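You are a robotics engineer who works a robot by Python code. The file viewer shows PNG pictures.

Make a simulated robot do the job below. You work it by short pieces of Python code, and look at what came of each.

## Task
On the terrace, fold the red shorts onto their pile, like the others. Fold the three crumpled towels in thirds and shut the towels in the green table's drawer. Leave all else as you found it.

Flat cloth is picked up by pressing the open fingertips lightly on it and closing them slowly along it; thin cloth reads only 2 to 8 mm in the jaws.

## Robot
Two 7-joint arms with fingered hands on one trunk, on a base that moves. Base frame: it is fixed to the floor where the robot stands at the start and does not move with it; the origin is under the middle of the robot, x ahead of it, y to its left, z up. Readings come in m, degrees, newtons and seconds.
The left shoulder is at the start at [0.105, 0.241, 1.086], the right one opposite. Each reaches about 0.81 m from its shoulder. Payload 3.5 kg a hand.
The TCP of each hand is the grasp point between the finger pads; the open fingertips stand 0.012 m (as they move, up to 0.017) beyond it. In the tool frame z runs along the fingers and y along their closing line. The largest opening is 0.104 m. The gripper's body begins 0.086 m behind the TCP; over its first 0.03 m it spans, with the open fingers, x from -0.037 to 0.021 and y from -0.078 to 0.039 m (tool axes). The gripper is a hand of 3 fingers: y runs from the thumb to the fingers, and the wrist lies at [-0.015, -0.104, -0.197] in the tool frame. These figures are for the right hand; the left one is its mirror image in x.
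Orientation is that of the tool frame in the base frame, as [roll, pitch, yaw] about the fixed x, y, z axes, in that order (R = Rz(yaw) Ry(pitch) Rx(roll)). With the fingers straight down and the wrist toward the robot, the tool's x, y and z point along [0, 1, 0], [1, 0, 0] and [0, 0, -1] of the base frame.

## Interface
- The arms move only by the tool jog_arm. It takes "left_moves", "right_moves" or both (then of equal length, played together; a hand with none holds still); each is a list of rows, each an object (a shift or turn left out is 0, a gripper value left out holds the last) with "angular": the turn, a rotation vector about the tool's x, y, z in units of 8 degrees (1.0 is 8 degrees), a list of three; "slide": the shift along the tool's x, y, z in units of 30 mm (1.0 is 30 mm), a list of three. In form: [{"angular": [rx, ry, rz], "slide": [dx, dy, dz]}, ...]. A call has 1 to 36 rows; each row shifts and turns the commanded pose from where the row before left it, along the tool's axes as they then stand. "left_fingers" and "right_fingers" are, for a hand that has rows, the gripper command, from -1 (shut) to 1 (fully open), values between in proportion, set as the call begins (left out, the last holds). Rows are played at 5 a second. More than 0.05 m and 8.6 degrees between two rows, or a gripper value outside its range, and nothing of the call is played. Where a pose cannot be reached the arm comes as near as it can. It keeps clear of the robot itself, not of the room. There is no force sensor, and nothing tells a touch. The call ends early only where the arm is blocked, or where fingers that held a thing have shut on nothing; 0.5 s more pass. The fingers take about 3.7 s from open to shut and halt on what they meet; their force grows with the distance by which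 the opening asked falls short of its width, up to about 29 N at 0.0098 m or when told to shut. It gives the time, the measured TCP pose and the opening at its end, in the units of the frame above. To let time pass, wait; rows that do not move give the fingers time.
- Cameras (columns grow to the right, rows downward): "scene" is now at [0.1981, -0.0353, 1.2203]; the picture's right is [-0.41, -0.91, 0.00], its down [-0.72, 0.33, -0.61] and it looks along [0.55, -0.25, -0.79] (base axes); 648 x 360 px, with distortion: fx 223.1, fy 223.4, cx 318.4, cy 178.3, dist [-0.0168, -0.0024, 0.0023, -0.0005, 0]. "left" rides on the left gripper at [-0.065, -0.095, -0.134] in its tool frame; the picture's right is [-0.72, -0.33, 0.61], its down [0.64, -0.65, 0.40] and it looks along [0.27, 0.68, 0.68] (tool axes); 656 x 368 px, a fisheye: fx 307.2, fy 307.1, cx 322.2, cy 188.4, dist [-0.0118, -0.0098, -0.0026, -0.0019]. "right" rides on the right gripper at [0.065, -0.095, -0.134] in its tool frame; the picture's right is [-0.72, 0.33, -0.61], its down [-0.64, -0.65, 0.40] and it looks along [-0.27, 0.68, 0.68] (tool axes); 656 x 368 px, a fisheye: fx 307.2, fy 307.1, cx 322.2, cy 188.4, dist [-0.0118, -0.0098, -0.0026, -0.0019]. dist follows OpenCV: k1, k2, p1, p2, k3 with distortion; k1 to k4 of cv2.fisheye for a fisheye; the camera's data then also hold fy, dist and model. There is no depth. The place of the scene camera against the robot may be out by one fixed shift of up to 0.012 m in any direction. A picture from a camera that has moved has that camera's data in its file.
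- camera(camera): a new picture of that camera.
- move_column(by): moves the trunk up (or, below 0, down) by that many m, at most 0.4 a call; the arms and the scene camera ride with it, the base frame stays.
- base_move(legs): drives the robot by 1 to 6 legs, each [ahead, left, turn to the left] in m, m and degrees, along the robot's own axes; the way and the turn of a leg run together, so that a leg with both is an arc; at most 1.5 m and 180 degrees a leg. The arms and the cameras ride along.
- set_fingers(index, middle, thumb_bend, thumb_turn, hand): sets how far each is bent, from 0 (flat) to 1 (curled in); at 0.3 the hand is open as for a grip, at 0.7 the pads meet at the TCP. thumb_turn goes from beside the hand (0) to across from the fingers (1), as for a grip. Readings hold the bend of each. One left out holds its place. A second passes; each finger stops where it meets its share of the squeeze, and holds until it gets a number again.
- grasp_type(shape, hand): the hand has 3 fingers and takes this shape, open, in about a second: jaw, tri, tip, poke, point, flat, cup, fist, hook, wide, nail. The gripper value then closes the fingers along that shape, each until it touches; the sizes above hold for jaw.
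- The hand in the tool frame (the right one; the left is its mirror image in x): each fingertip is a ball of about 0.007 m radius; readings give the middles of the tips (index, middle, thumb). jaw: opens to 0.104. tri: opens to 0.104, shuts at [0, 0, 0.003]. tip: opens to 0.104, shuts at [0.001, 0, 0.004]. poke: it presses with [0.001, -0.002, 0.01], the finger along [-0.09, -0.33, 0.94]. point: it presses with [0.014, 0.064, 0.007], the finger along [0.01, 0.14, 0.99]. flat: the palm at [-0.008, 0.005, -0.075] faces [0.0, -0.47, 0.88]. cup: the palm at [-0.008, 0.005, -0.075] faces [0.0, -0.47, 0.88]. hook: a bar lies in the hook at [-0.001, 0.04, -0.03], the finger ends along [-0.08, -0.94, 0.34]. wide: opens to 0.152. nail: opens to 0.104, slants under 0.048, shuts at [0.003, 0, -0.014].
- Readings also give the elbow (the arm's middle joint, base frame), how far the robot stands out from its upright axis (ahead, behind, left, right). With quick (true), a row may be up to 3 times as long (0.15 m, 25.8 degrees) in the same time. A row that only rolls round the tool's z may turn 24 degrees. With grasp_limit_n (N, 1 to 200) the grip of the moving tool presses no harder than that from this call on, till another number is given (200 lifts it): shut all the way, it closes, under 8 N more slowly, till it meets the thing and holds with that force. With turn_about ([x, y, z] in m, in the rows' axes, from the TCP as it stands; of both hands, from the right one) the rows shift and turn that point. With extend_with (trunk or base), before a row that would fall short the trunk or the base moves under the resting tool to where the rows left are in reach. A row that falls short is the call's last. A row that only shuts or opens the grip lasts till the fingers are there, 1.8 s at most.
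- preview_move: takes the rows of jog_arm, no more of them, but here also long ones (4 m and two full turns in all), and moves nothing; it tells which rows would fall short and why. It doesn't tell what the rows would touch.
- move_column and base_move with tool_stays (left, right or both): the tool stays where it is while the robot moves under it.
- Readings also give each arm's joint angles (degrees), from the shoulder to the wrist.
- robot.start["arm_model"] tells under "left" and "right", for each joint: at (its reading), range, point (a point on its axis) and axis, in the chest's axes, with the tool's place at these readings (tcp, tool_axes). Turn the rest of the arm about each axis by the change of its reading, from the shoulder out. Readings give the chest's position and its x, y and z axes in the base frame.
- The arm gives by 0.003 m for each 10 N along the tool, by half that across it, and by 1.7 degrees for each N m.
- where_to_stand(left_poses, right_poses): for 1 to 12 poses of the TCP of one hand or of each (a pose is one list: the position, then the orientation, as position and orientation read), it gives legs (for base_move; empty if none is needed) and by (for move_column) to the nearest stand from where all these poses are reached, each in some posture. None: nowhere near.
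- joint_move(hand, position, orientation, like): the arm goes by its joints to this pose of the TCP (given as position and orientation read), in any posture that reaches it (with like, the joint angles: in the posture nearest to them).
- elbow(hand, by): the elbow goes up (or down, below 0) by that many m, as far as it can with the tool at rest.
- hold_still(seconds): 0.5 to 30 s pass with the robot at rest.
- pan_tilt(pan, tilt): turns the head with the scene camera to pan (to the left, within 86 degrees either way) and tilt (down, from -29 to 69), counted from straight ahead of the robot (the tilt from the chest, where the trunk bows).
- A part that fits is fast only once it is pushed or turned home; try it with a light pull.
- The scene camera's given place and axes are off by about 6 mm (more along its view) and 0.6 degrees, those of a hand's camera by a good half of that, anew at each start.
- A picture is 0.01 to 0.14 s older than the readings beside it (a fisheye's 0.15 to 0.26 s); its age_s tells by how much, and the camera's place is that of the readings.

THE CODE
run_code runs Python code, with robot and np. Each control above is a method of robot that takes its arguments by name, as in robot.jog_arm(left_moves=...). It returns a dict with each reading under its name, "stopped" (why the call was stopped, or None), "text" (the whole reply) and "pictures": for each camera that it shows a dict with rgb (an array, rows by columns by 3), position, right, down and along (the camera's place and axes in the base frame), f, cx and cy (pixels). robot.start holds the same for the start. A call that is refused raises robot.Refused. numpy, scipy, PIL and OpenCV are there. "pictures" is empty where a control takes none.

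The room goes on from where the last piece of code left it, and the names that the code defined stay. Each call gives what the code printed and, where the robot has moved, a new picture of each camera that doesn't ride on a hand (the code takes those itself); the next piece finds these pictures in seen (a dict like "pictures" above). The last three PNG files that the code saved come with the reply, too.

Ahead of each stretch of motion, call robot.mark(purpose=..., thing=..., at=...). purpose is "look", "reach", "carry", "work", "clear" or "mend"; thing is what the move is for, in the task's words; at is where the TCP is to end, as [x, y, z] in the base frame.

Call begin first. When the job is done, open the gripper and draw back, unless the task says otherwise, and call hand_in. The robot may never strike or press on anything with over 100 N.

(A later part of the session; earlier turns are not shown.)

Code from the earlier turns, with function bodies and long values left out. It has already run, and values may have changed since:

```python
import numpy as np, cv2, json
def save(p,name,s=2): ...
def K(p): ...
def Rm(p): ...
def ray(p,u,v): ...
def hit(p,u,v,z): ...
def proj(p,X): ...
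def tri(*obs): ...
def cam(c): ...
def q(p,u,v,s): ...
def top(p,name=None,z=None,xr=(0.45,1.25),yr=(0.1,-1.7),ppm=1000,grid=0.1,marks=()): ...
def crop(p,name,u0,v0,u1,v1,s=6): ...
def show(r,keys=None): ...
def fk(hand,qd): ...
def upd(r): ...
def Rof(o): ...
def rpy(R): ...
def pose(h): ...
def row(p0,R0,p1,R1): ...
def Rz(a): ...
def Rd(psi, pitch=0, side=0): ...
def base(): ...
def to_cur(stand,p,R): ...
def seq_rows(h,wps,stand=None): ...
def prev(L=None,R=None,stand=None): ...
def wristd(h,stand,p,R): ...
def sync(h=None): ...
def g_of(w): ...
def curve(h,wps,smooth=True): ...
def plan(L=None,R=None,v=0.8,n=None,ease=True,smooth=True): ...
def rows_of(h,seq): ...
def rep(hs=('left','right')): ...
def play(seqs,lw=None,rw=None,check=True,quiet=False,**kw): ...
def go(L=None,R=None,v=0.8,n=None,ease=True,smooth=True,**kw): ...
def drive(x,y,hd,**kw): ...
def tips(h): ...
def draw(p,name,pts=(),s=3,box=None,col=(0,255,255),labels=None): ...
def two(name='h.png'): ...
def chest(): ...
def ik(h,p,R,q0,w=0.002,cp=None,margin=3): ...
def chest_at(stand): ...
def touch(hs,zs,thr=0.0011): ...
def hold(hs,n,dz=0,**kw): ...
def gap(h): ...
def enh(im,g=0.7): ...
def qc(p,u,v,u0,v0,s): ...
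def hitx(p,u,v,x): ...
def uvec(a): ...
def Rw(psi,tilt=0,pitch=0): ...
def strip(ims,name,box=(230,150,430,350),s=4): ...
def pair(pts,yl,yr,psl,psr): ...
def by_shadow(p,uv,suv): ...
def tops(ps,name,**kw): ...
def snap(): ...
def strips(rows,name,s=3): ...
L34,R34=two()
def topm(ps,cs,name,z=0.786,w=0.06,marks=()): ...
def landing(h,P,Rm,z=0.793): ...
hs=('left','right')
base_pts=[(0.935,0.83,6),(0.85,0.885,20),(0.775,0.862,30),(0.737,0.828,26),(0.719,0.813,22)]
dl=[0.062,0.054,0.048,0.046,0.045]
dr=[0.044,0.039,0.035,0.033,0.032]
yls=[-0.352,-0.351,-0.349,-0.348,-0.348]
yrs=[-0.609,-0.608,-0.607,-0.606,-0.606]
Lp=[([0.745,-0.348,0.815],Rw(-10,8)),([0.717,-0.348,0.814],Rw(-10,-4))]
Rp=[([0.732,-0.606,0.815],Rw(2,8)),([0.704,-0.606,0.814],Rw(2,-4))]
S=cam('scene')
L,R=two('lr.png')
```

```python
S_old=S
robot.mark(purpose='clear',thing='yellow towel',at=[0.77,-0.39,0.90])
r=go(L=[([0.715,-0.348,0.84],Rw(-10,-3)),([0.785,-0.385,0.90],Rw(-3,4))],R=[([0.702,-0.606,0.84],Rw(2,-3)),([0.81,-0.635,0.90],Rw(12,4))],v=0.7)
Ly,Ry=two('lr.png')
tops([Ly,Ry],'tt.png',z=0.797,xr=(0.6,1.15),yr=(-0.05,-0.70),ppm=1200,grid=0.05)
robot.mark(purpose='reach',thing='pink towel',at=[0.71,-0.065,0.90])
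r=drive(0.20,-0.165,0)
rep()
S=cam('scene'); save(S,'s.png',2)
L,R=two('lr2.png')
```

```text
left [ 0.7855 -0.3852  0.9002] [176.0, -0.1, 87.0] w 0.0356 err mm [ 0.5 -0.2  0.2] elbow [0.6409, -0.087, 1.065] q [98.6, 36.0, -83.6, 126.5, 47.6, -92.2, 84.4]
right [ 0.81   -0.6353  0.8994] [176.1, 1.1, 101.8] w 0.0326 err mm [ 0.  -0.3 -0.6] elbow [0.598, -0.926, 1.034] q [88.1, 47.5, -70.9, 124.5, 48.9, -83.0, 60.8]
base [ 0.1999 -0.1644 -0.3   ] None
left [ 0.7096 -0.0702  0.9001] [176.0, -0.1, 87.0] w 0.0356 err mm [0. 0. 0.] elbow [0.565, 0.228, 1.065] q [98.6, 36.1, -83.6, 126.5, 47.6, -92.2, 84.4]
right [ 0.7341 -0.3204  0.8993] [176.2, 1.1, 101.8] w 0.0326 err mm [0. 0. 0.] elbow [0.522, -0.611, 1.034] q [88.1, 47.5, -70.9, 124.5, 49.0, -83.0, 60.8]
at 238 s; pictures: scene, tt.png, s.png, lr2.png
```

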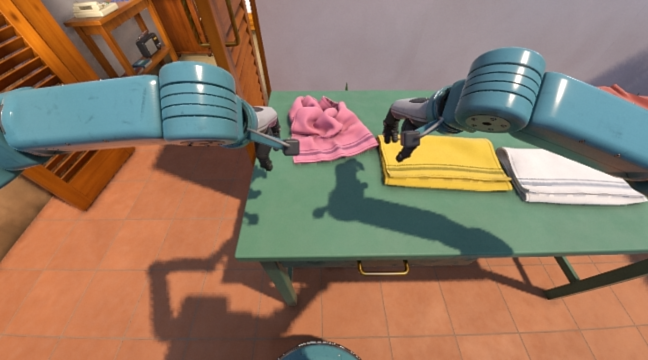

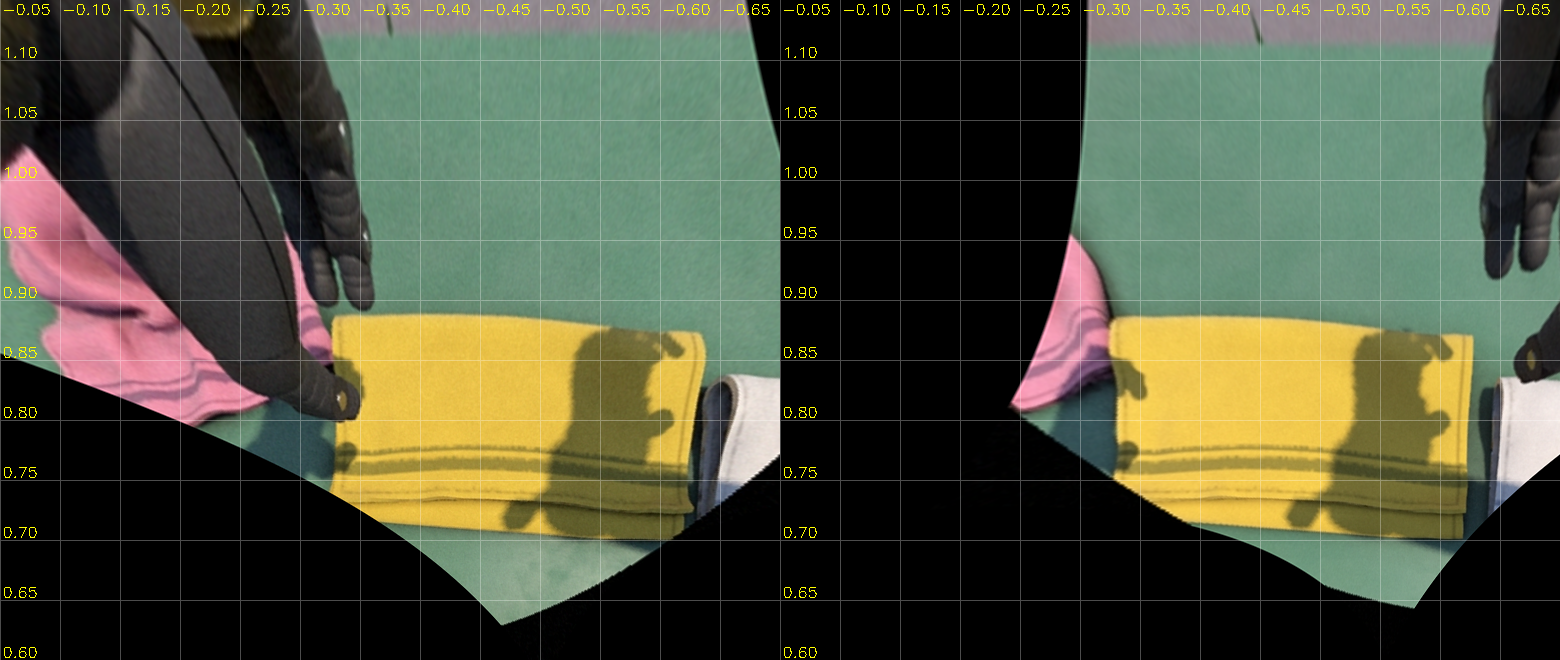

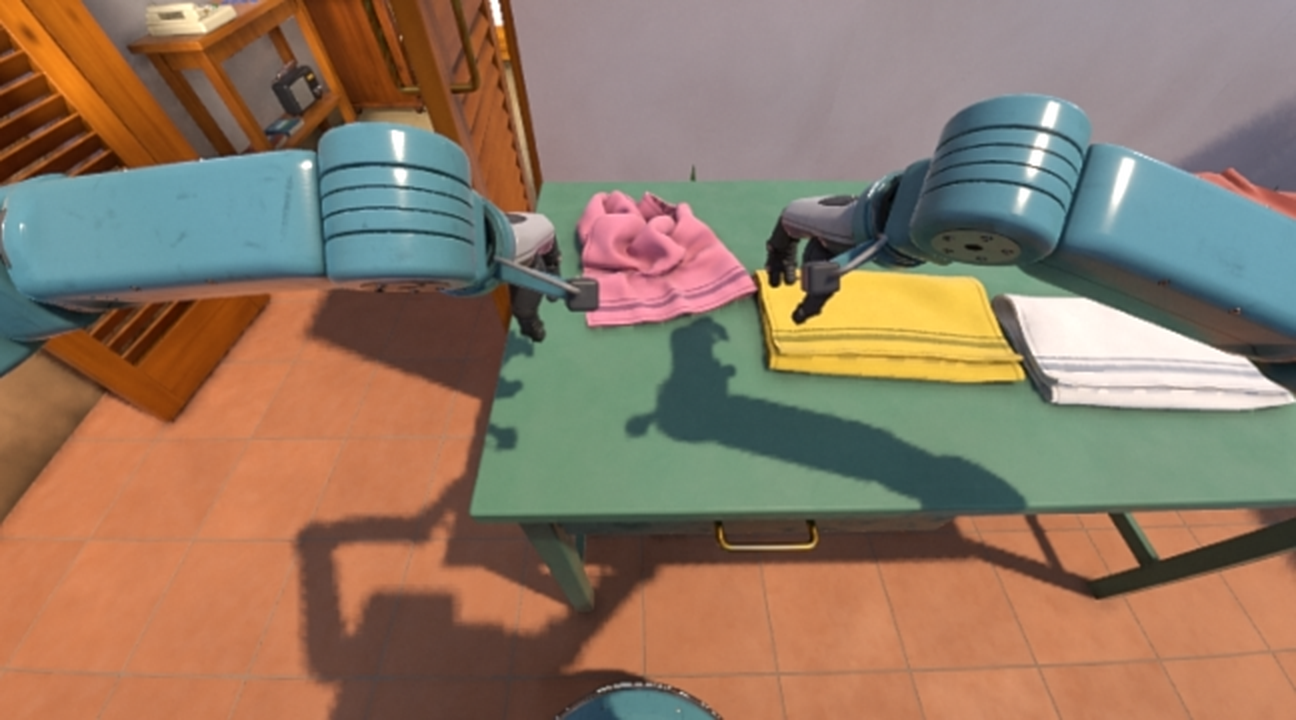

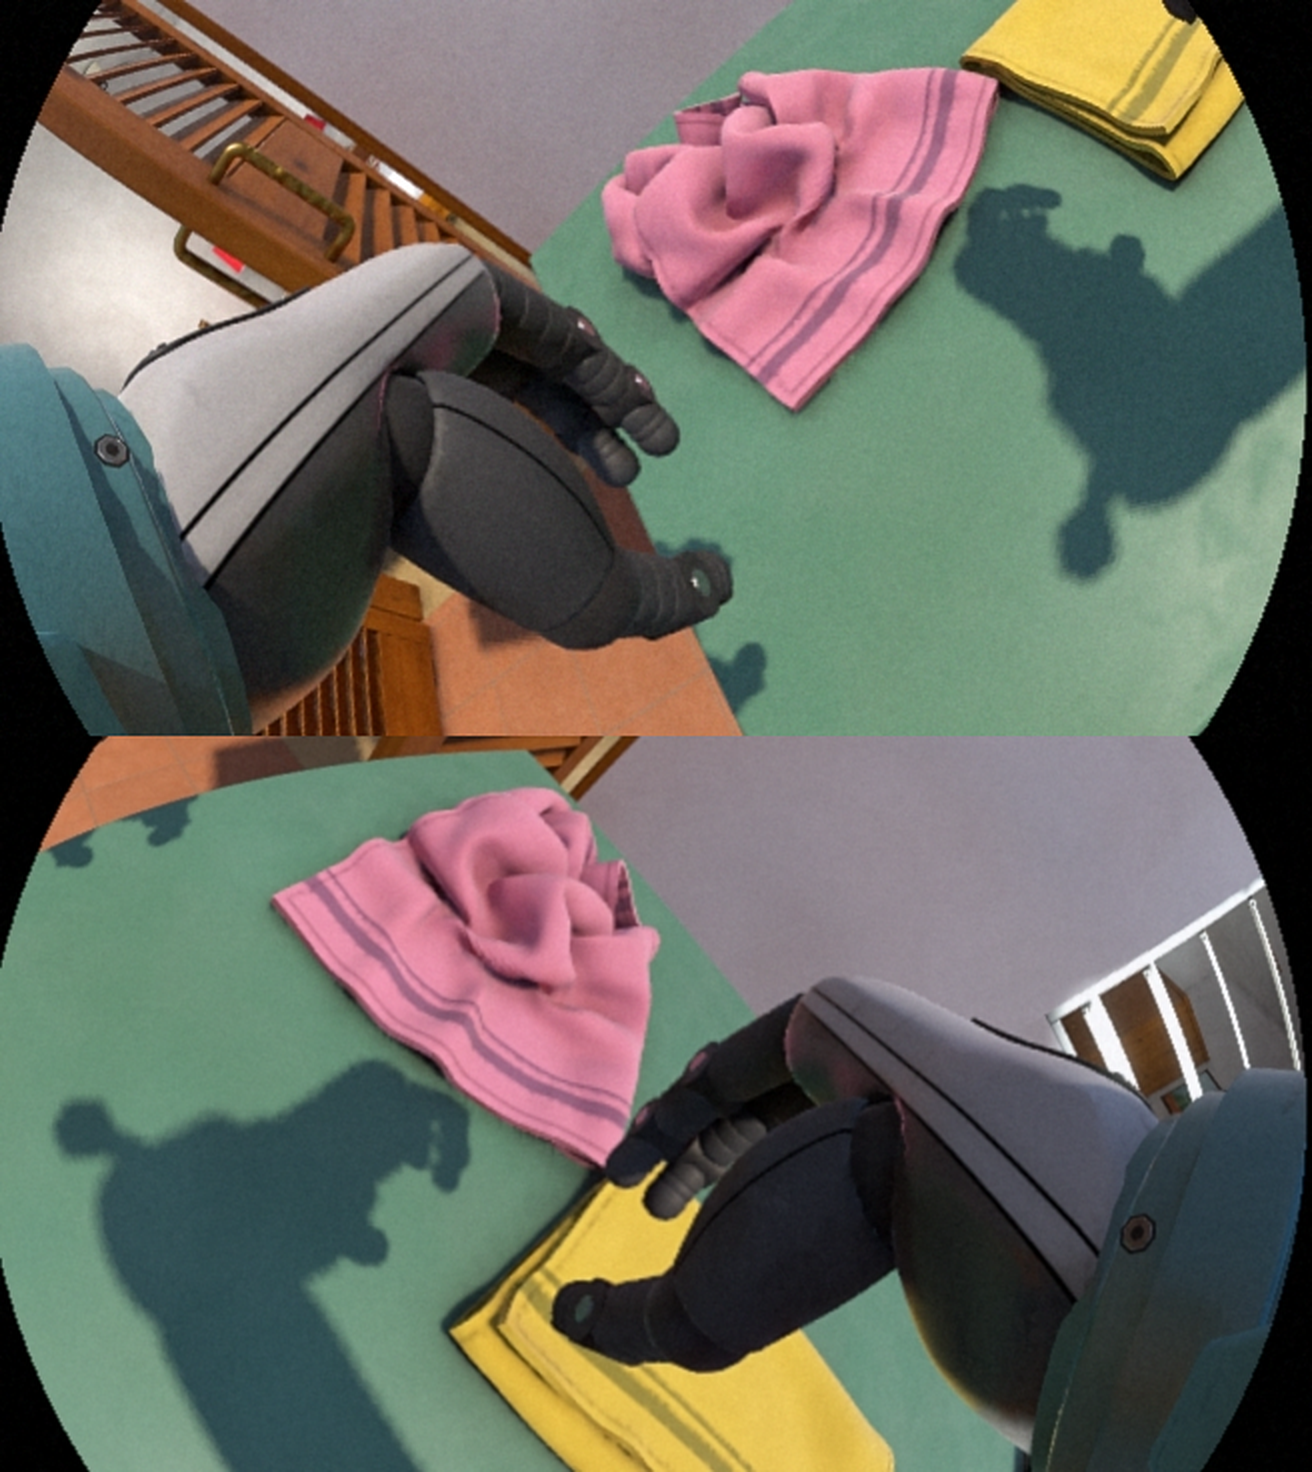

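```python
tops([L,R],'tt.png',z=0.789,xr=(0.74,1.14),yr=(0.0,-0.38),ppm=2000,grid=0.05)
# door handle lower elbow
print('handle low', tri(q(S,472,88,2),q(L,350,222,2),q(S_old,245,110,2)))
print('handle post', tri(q(S,452,89,2),q(L,332,257,2),q(S_old,222,113,2)))
print('left leaf foot', hit(S,172/2,420/2,0.0))
crop(R34,'c34.png',340,270,500,368,8)
```

```text
handle low (array([1.1495, 0.0844, 0.9443]), [0.004, 0.0025, 0.0015])
handle post (array([1.1491, 0.1199, 0.941 ]), [0.002, 0.0018, 0.0016])
left leaf foot [1.10807461 1.31539955 0.        ]
at 238 s; pictures: tt.png, c34.png
```

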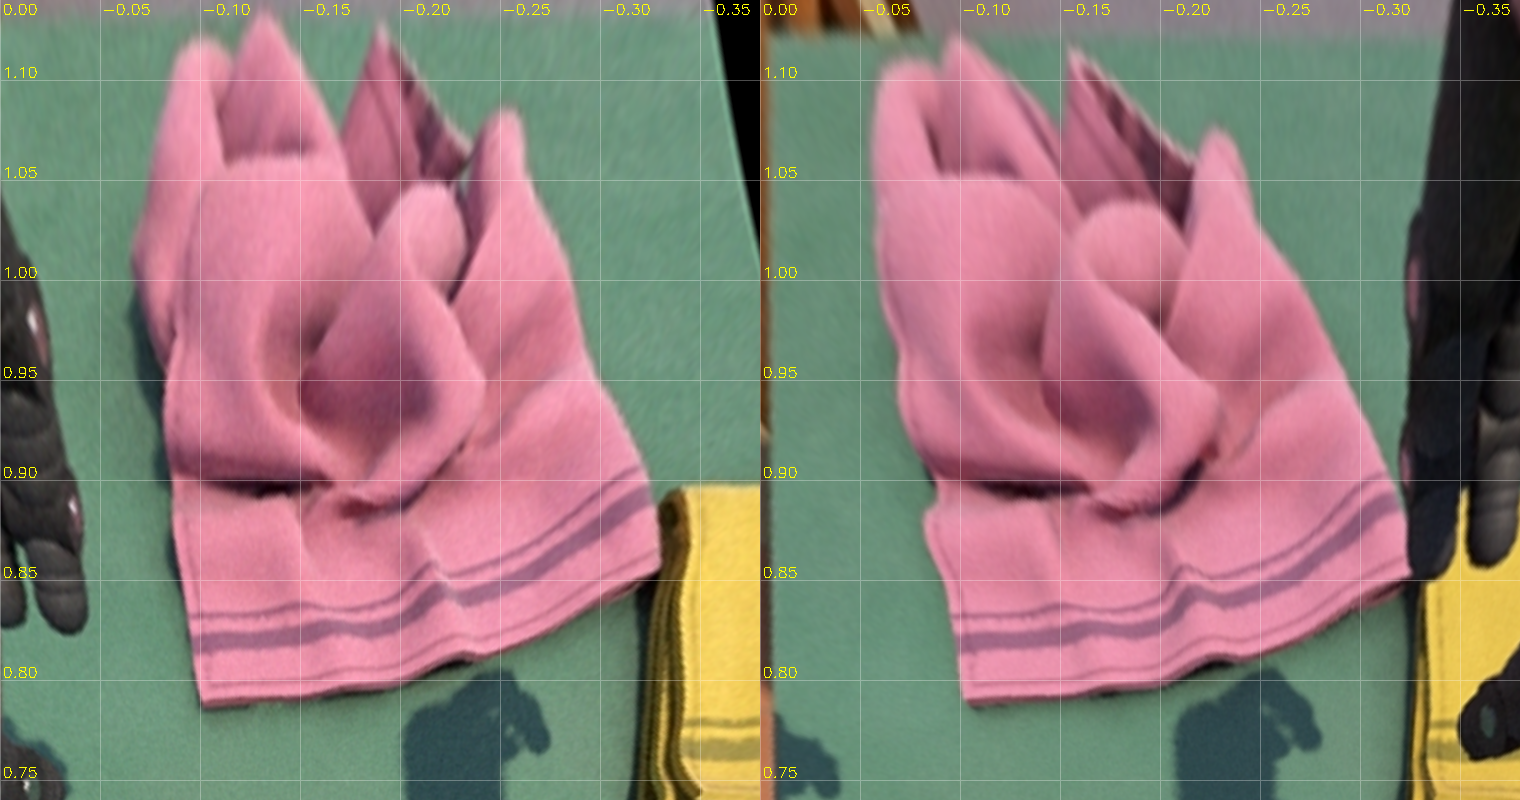

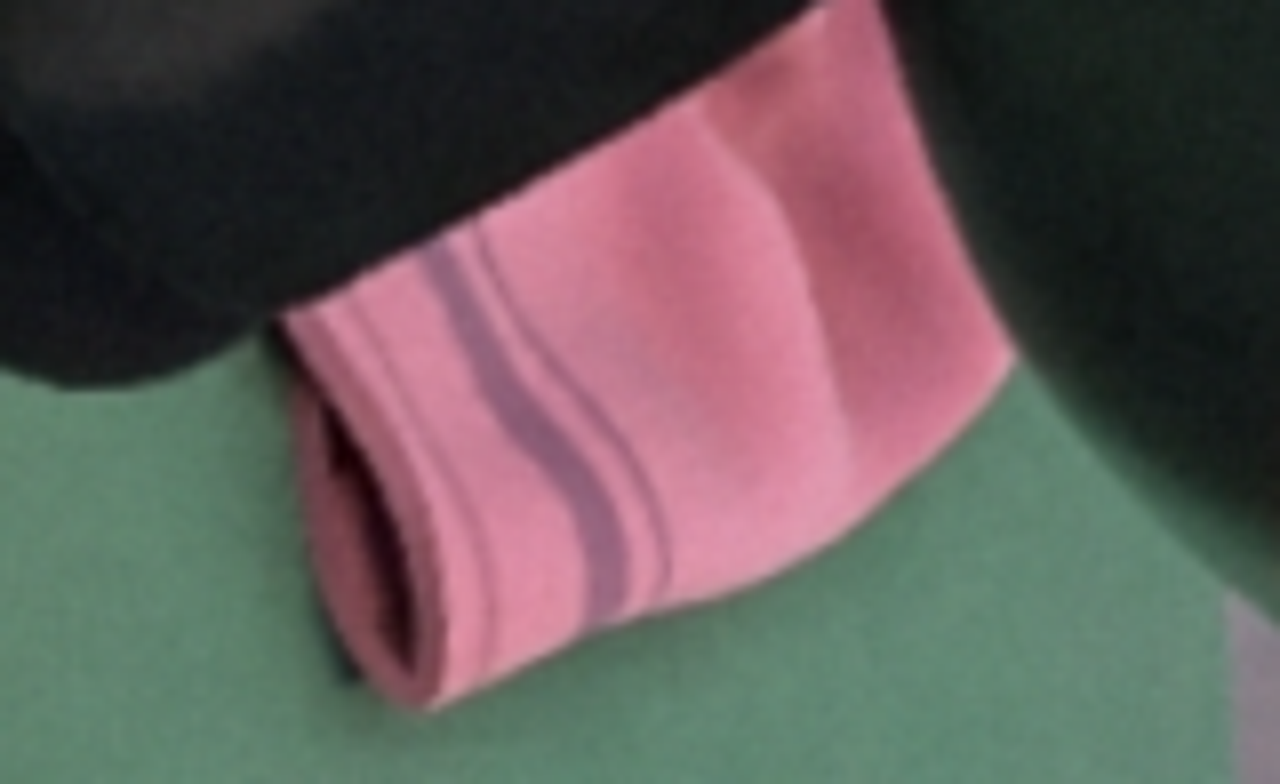

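```python
PL=np.array([0.802,-0.117]); RL=Rd(3,4)
robot.mark(purpose='reach',thing='pink towel',at=[0.802,-0.117,0.793])
r=go(L=[([0.785,-0.108,0.85],RL),([PL[0],PL[1],0.818],RL)],v=0.7,lw=0.036)
L,R=two('lr.png')
ml=landing('left',PL,RL)
topm([L,R],[PL,PL],'tm.png',0.787,0.06,[m[:2] for m in ml])
```

```text
left [ 0.8015 -0.1157  0.818 ] [176.0, -0.1, 93.0] w 0.0365 err mm [-0.5  1.3  0. ] elbow [0.59, 0.156, 1.024] q [91.8, 21.1, -89.4, 97.2, 37.6, -81.4, 83.4]
at 239 s; pictures: scene, lr.png, tm.png
```

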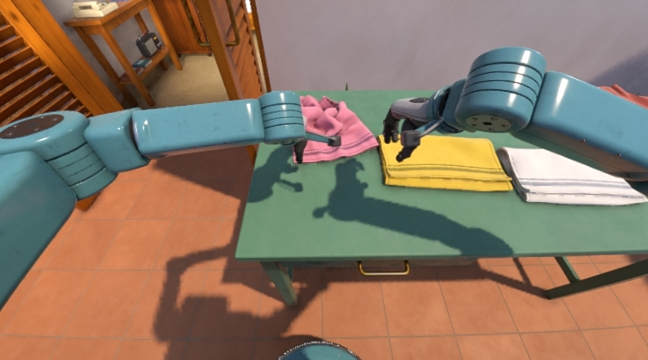

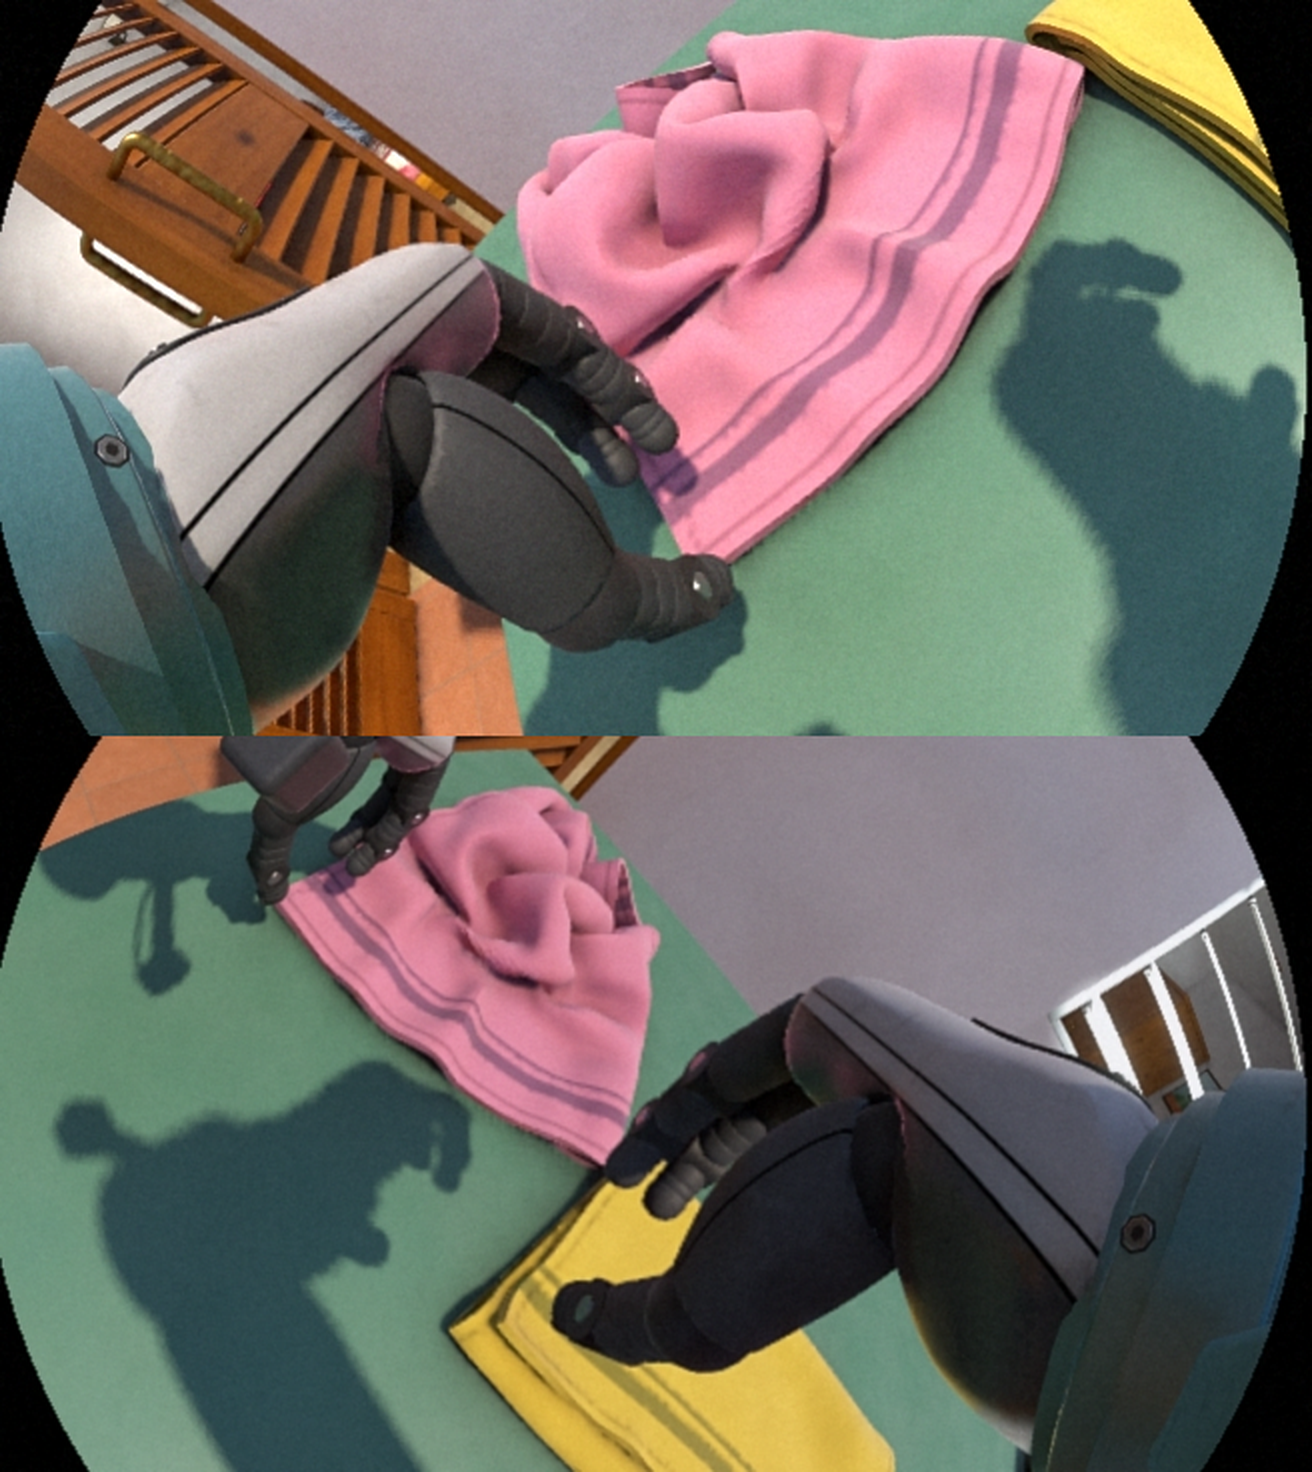

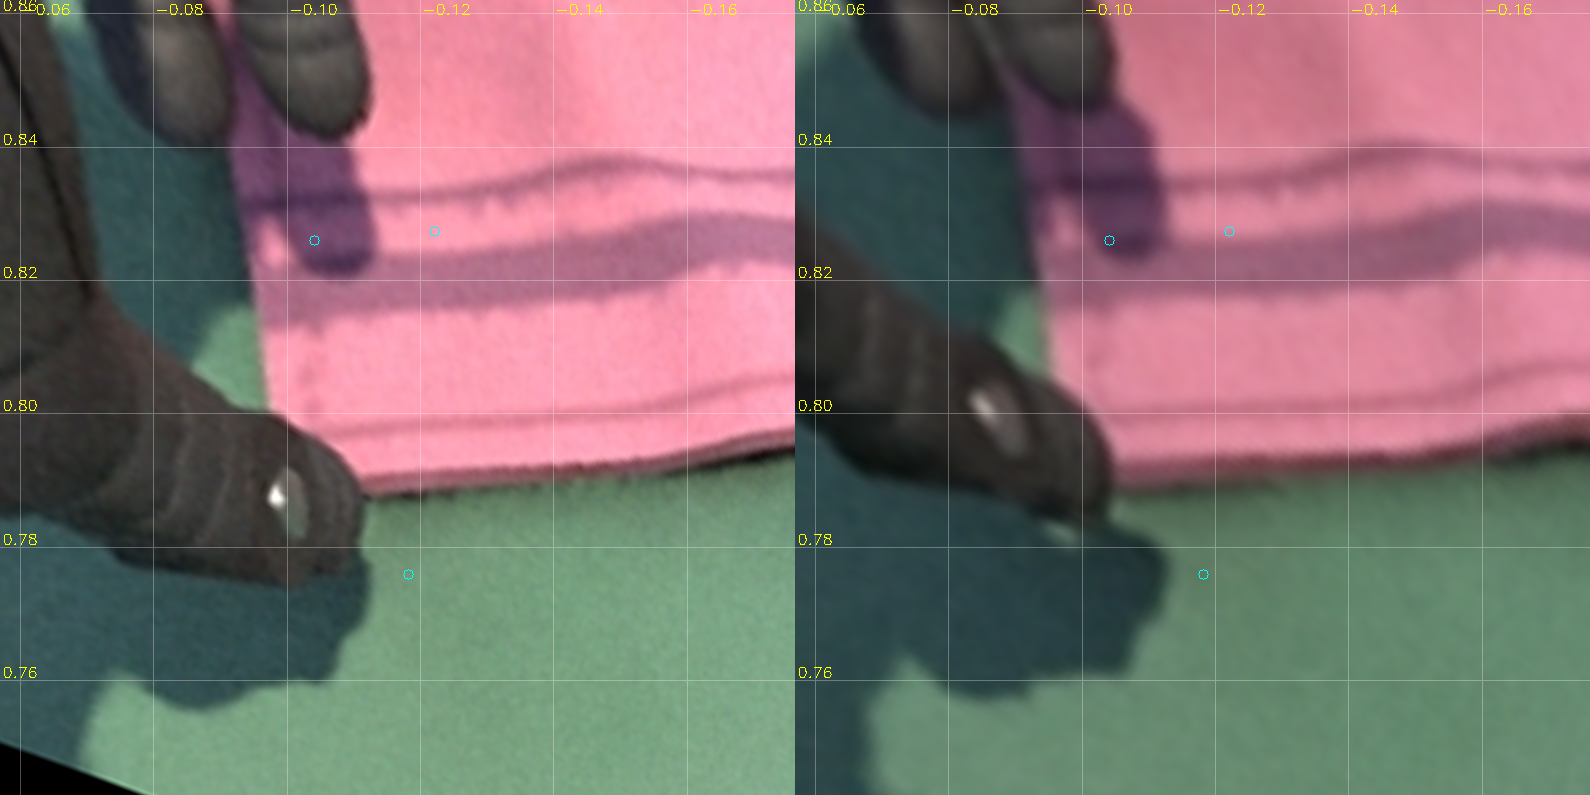

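```python
PL=np.array([0.804,-0.117])
r=go(L=[([PL[0],PL[1],0.7935],RL)],v=0.35)
r=hold(('left',),4,dz=-0.001,lw=0.02)
L,R=two('lr0.png')
r=hold(('left',),3,dz=-0.0003,lw=0)
print(gap('left'))
L,R=two('lr.png')
```

```text
left [ 0.8032 -0.116   0.7941] [176.1, -0.2, 92.9] w 0.0367 err mm [-0.8  1.   0.6] elbow [0.588, 0.154, 1.011] q [89.2, 20.6, -90.5, 95.3, 35.1, -79.3, 83.8]
left [ 0.8035 -0.1161  0.793 ] [176.0, -0.1, 92.9] w 0.0152 err mm [-0.5  0.9  0.5] elbow [0.588, 0.153, 1.011] q [89.1, 20.5, -90.5, 95.2, 34.9, -79.1, 83.9]
left [ 0.8036 -0.1163  0.7934] [176.0, -0.1, 92.9] w 0.0048 err mm [-0.4  0.7  1.2] elbow [0.588, 0.153, 1.011] q [89.1, 20.5, -90.5, 95.1, 34.9, -79.1, 83.9]
0.0038
at 243 s; pictures: scene, lr0.png, lr.png
```

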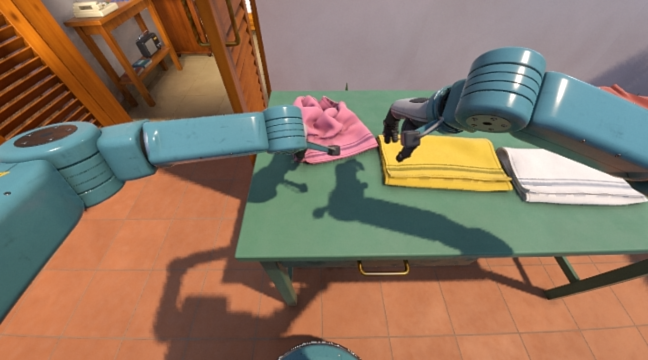

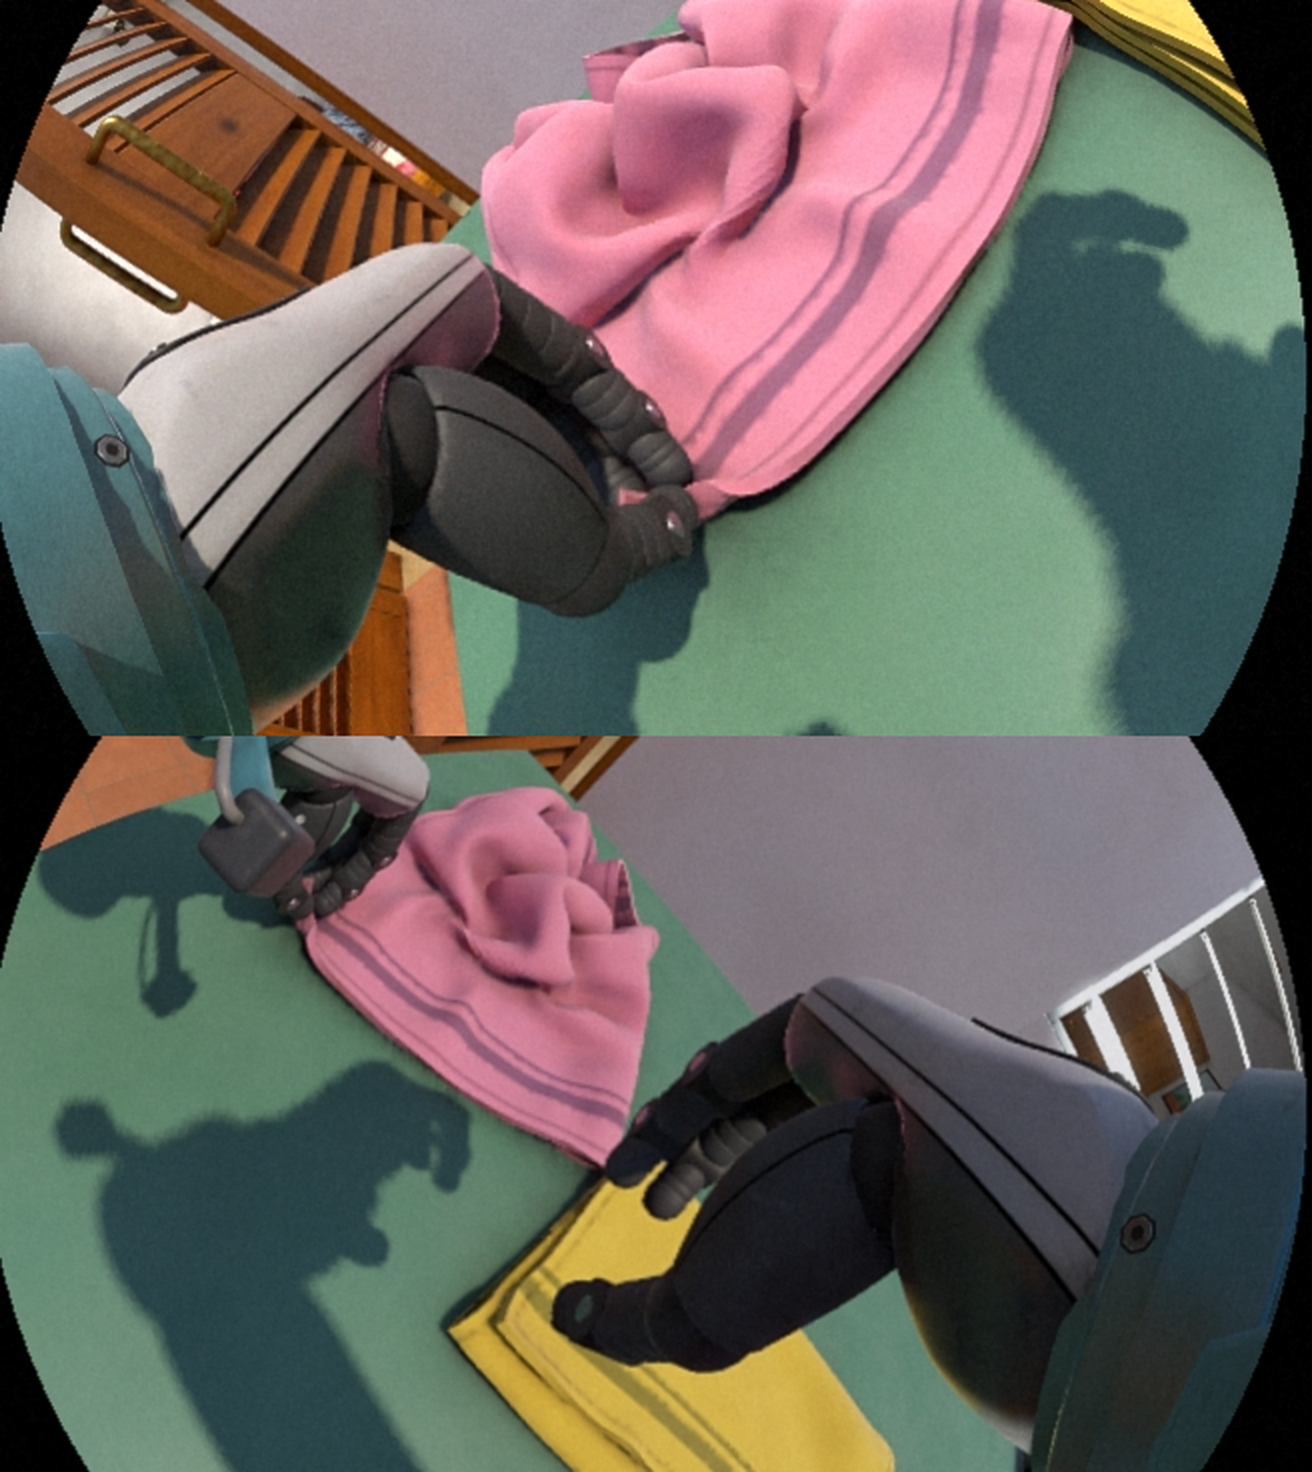

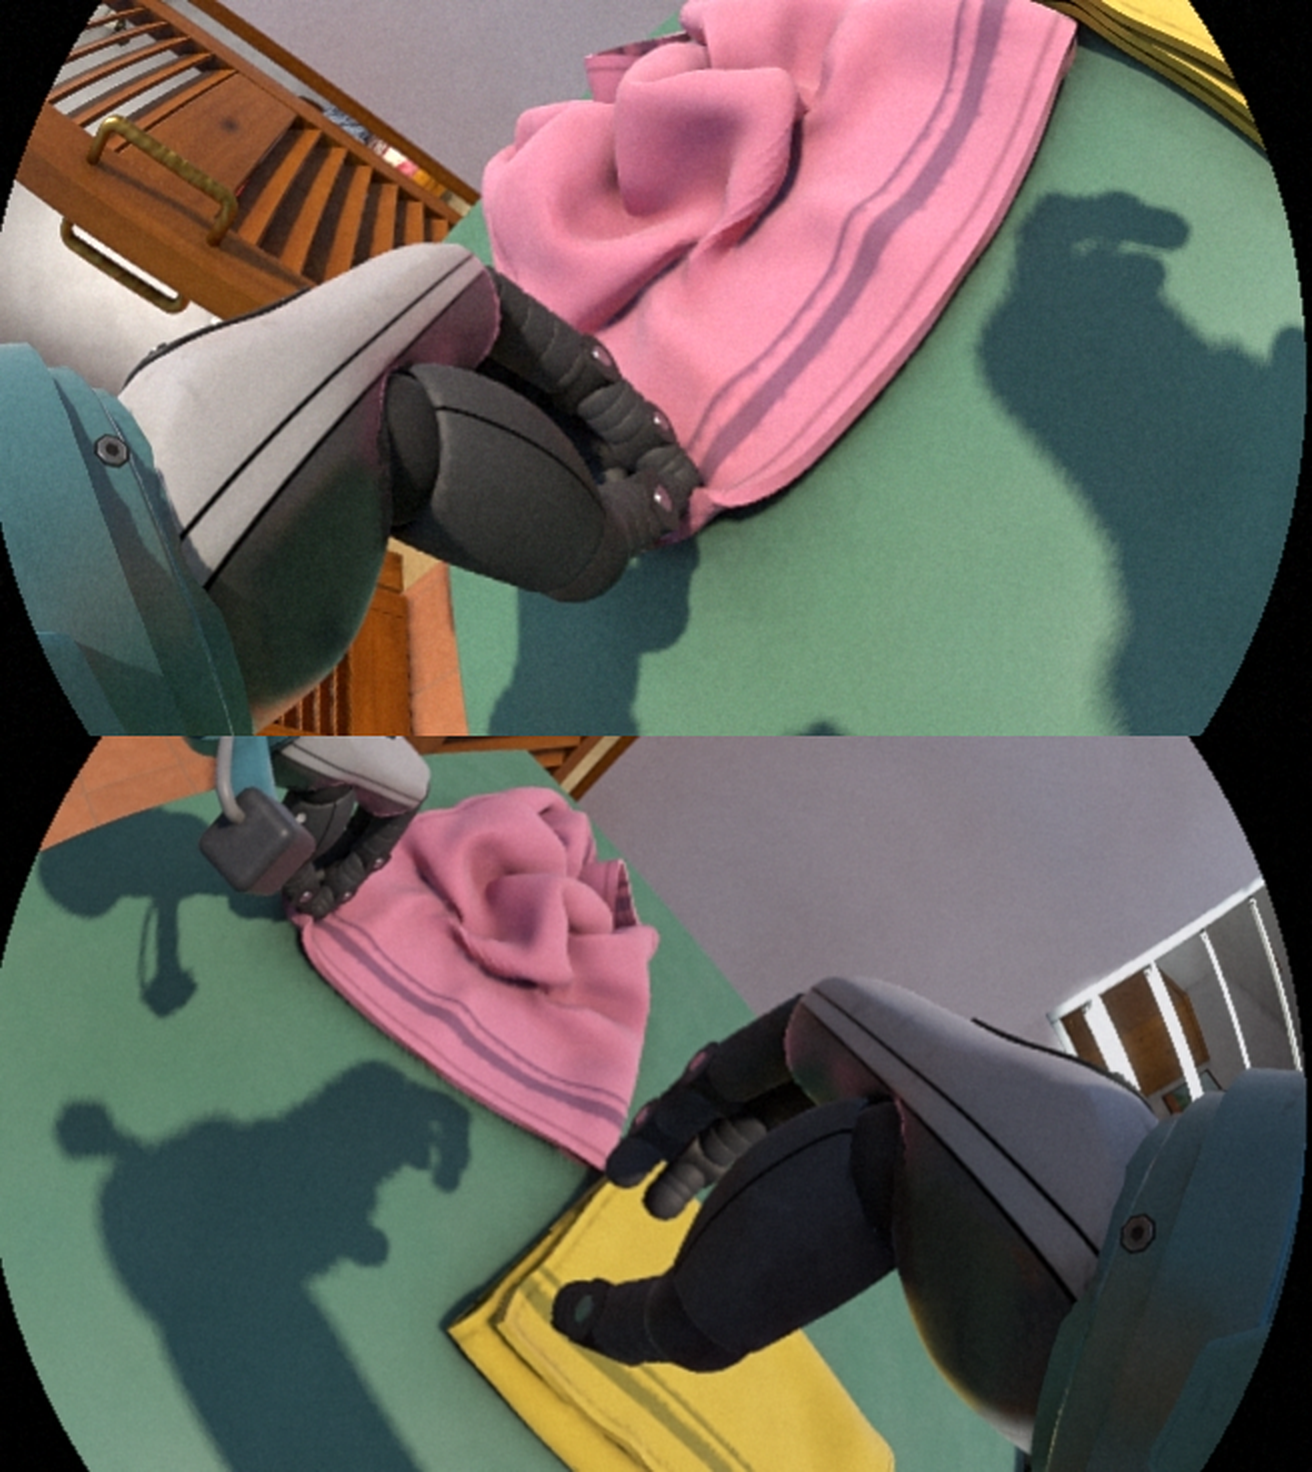

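```python
crop(L,'a.png',280,200,400,290,10); crop(R,'b.png',120,50,200,115,14)
print(tips('left'))
```

```text
[[ 0.8098266  -0.12108956  0.79250583]
 [ 0.80920593 -0.10590033  0.79184104]
 [ 0.80569823 -0.11599581  0.79475089]]
at 243 s; pictures: a.png, b.png
```

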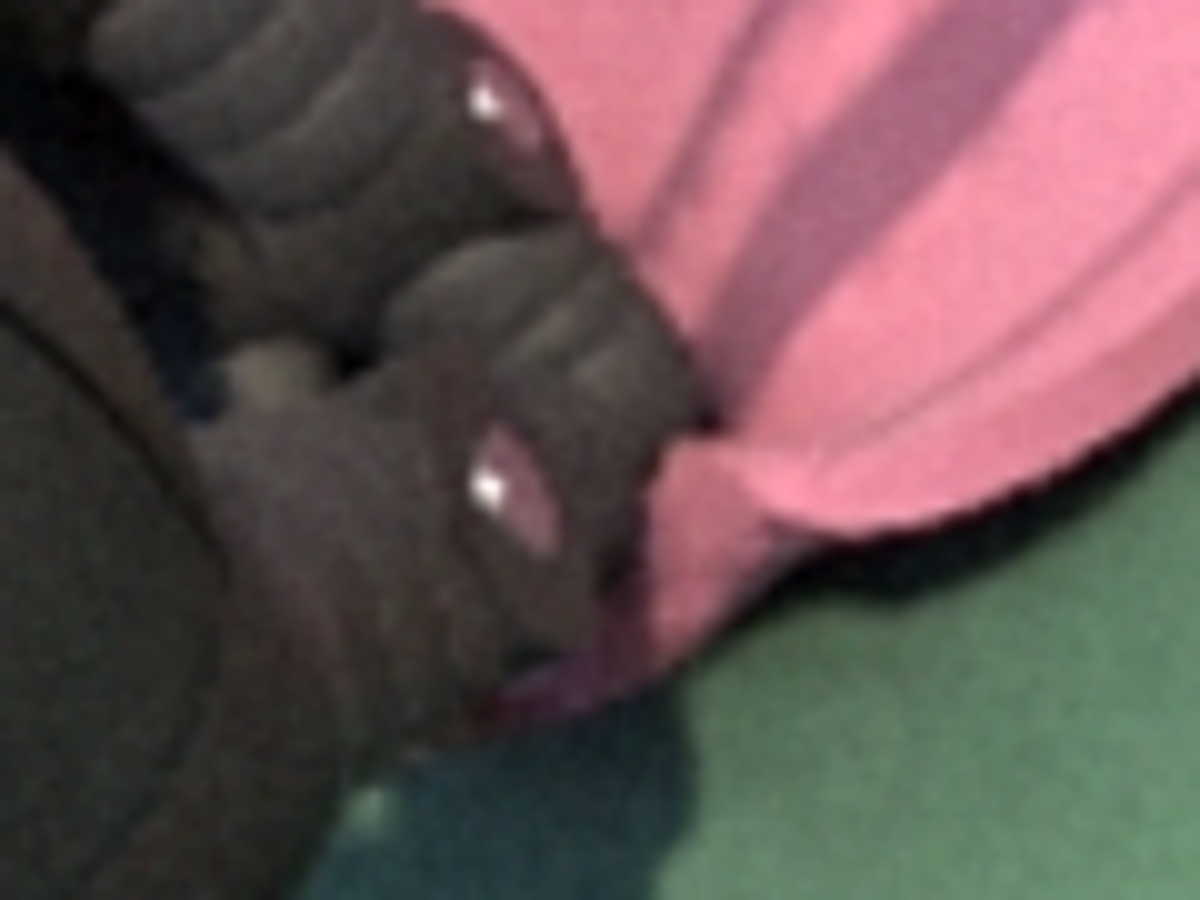

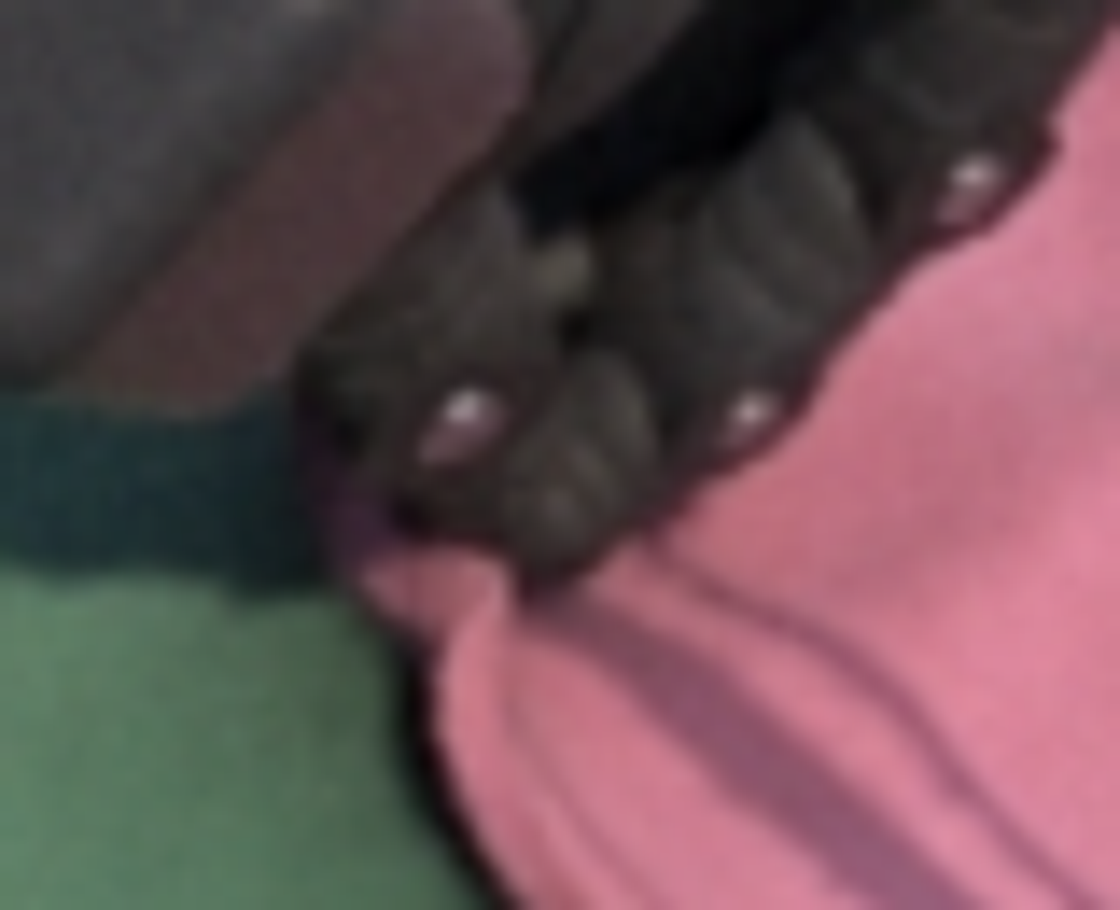

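```python
robot.mark(purpose='mend',thing='pink towel',at=[0.806,-0.117,0.793])
RL=Rd(3,5)
r=go(L=[([0.805,-0.117,0.806],RL)],n=6,lw=0.048)
L,R=two('lr.png')
PL=np.array([0.806,-0.117])
ml=landing('left',PL,RL)
topm([L,R],[PL,PL],'tm.png',0.787,0.06,[m[:2] for m in ml])
```

```text
left [ 0.805  -0.1164  0.806 ] [175.1, 0.0, 93.0] w 0.0495 err mm [0.  0.6 0. ] elbow [0.589, 0.155, 1.016] q [90.0, 20.8, -89.7, 96.2, 35.0, -80.3, 83.7]
at 244 s; pictures: scene, lr.png, tm.png
```

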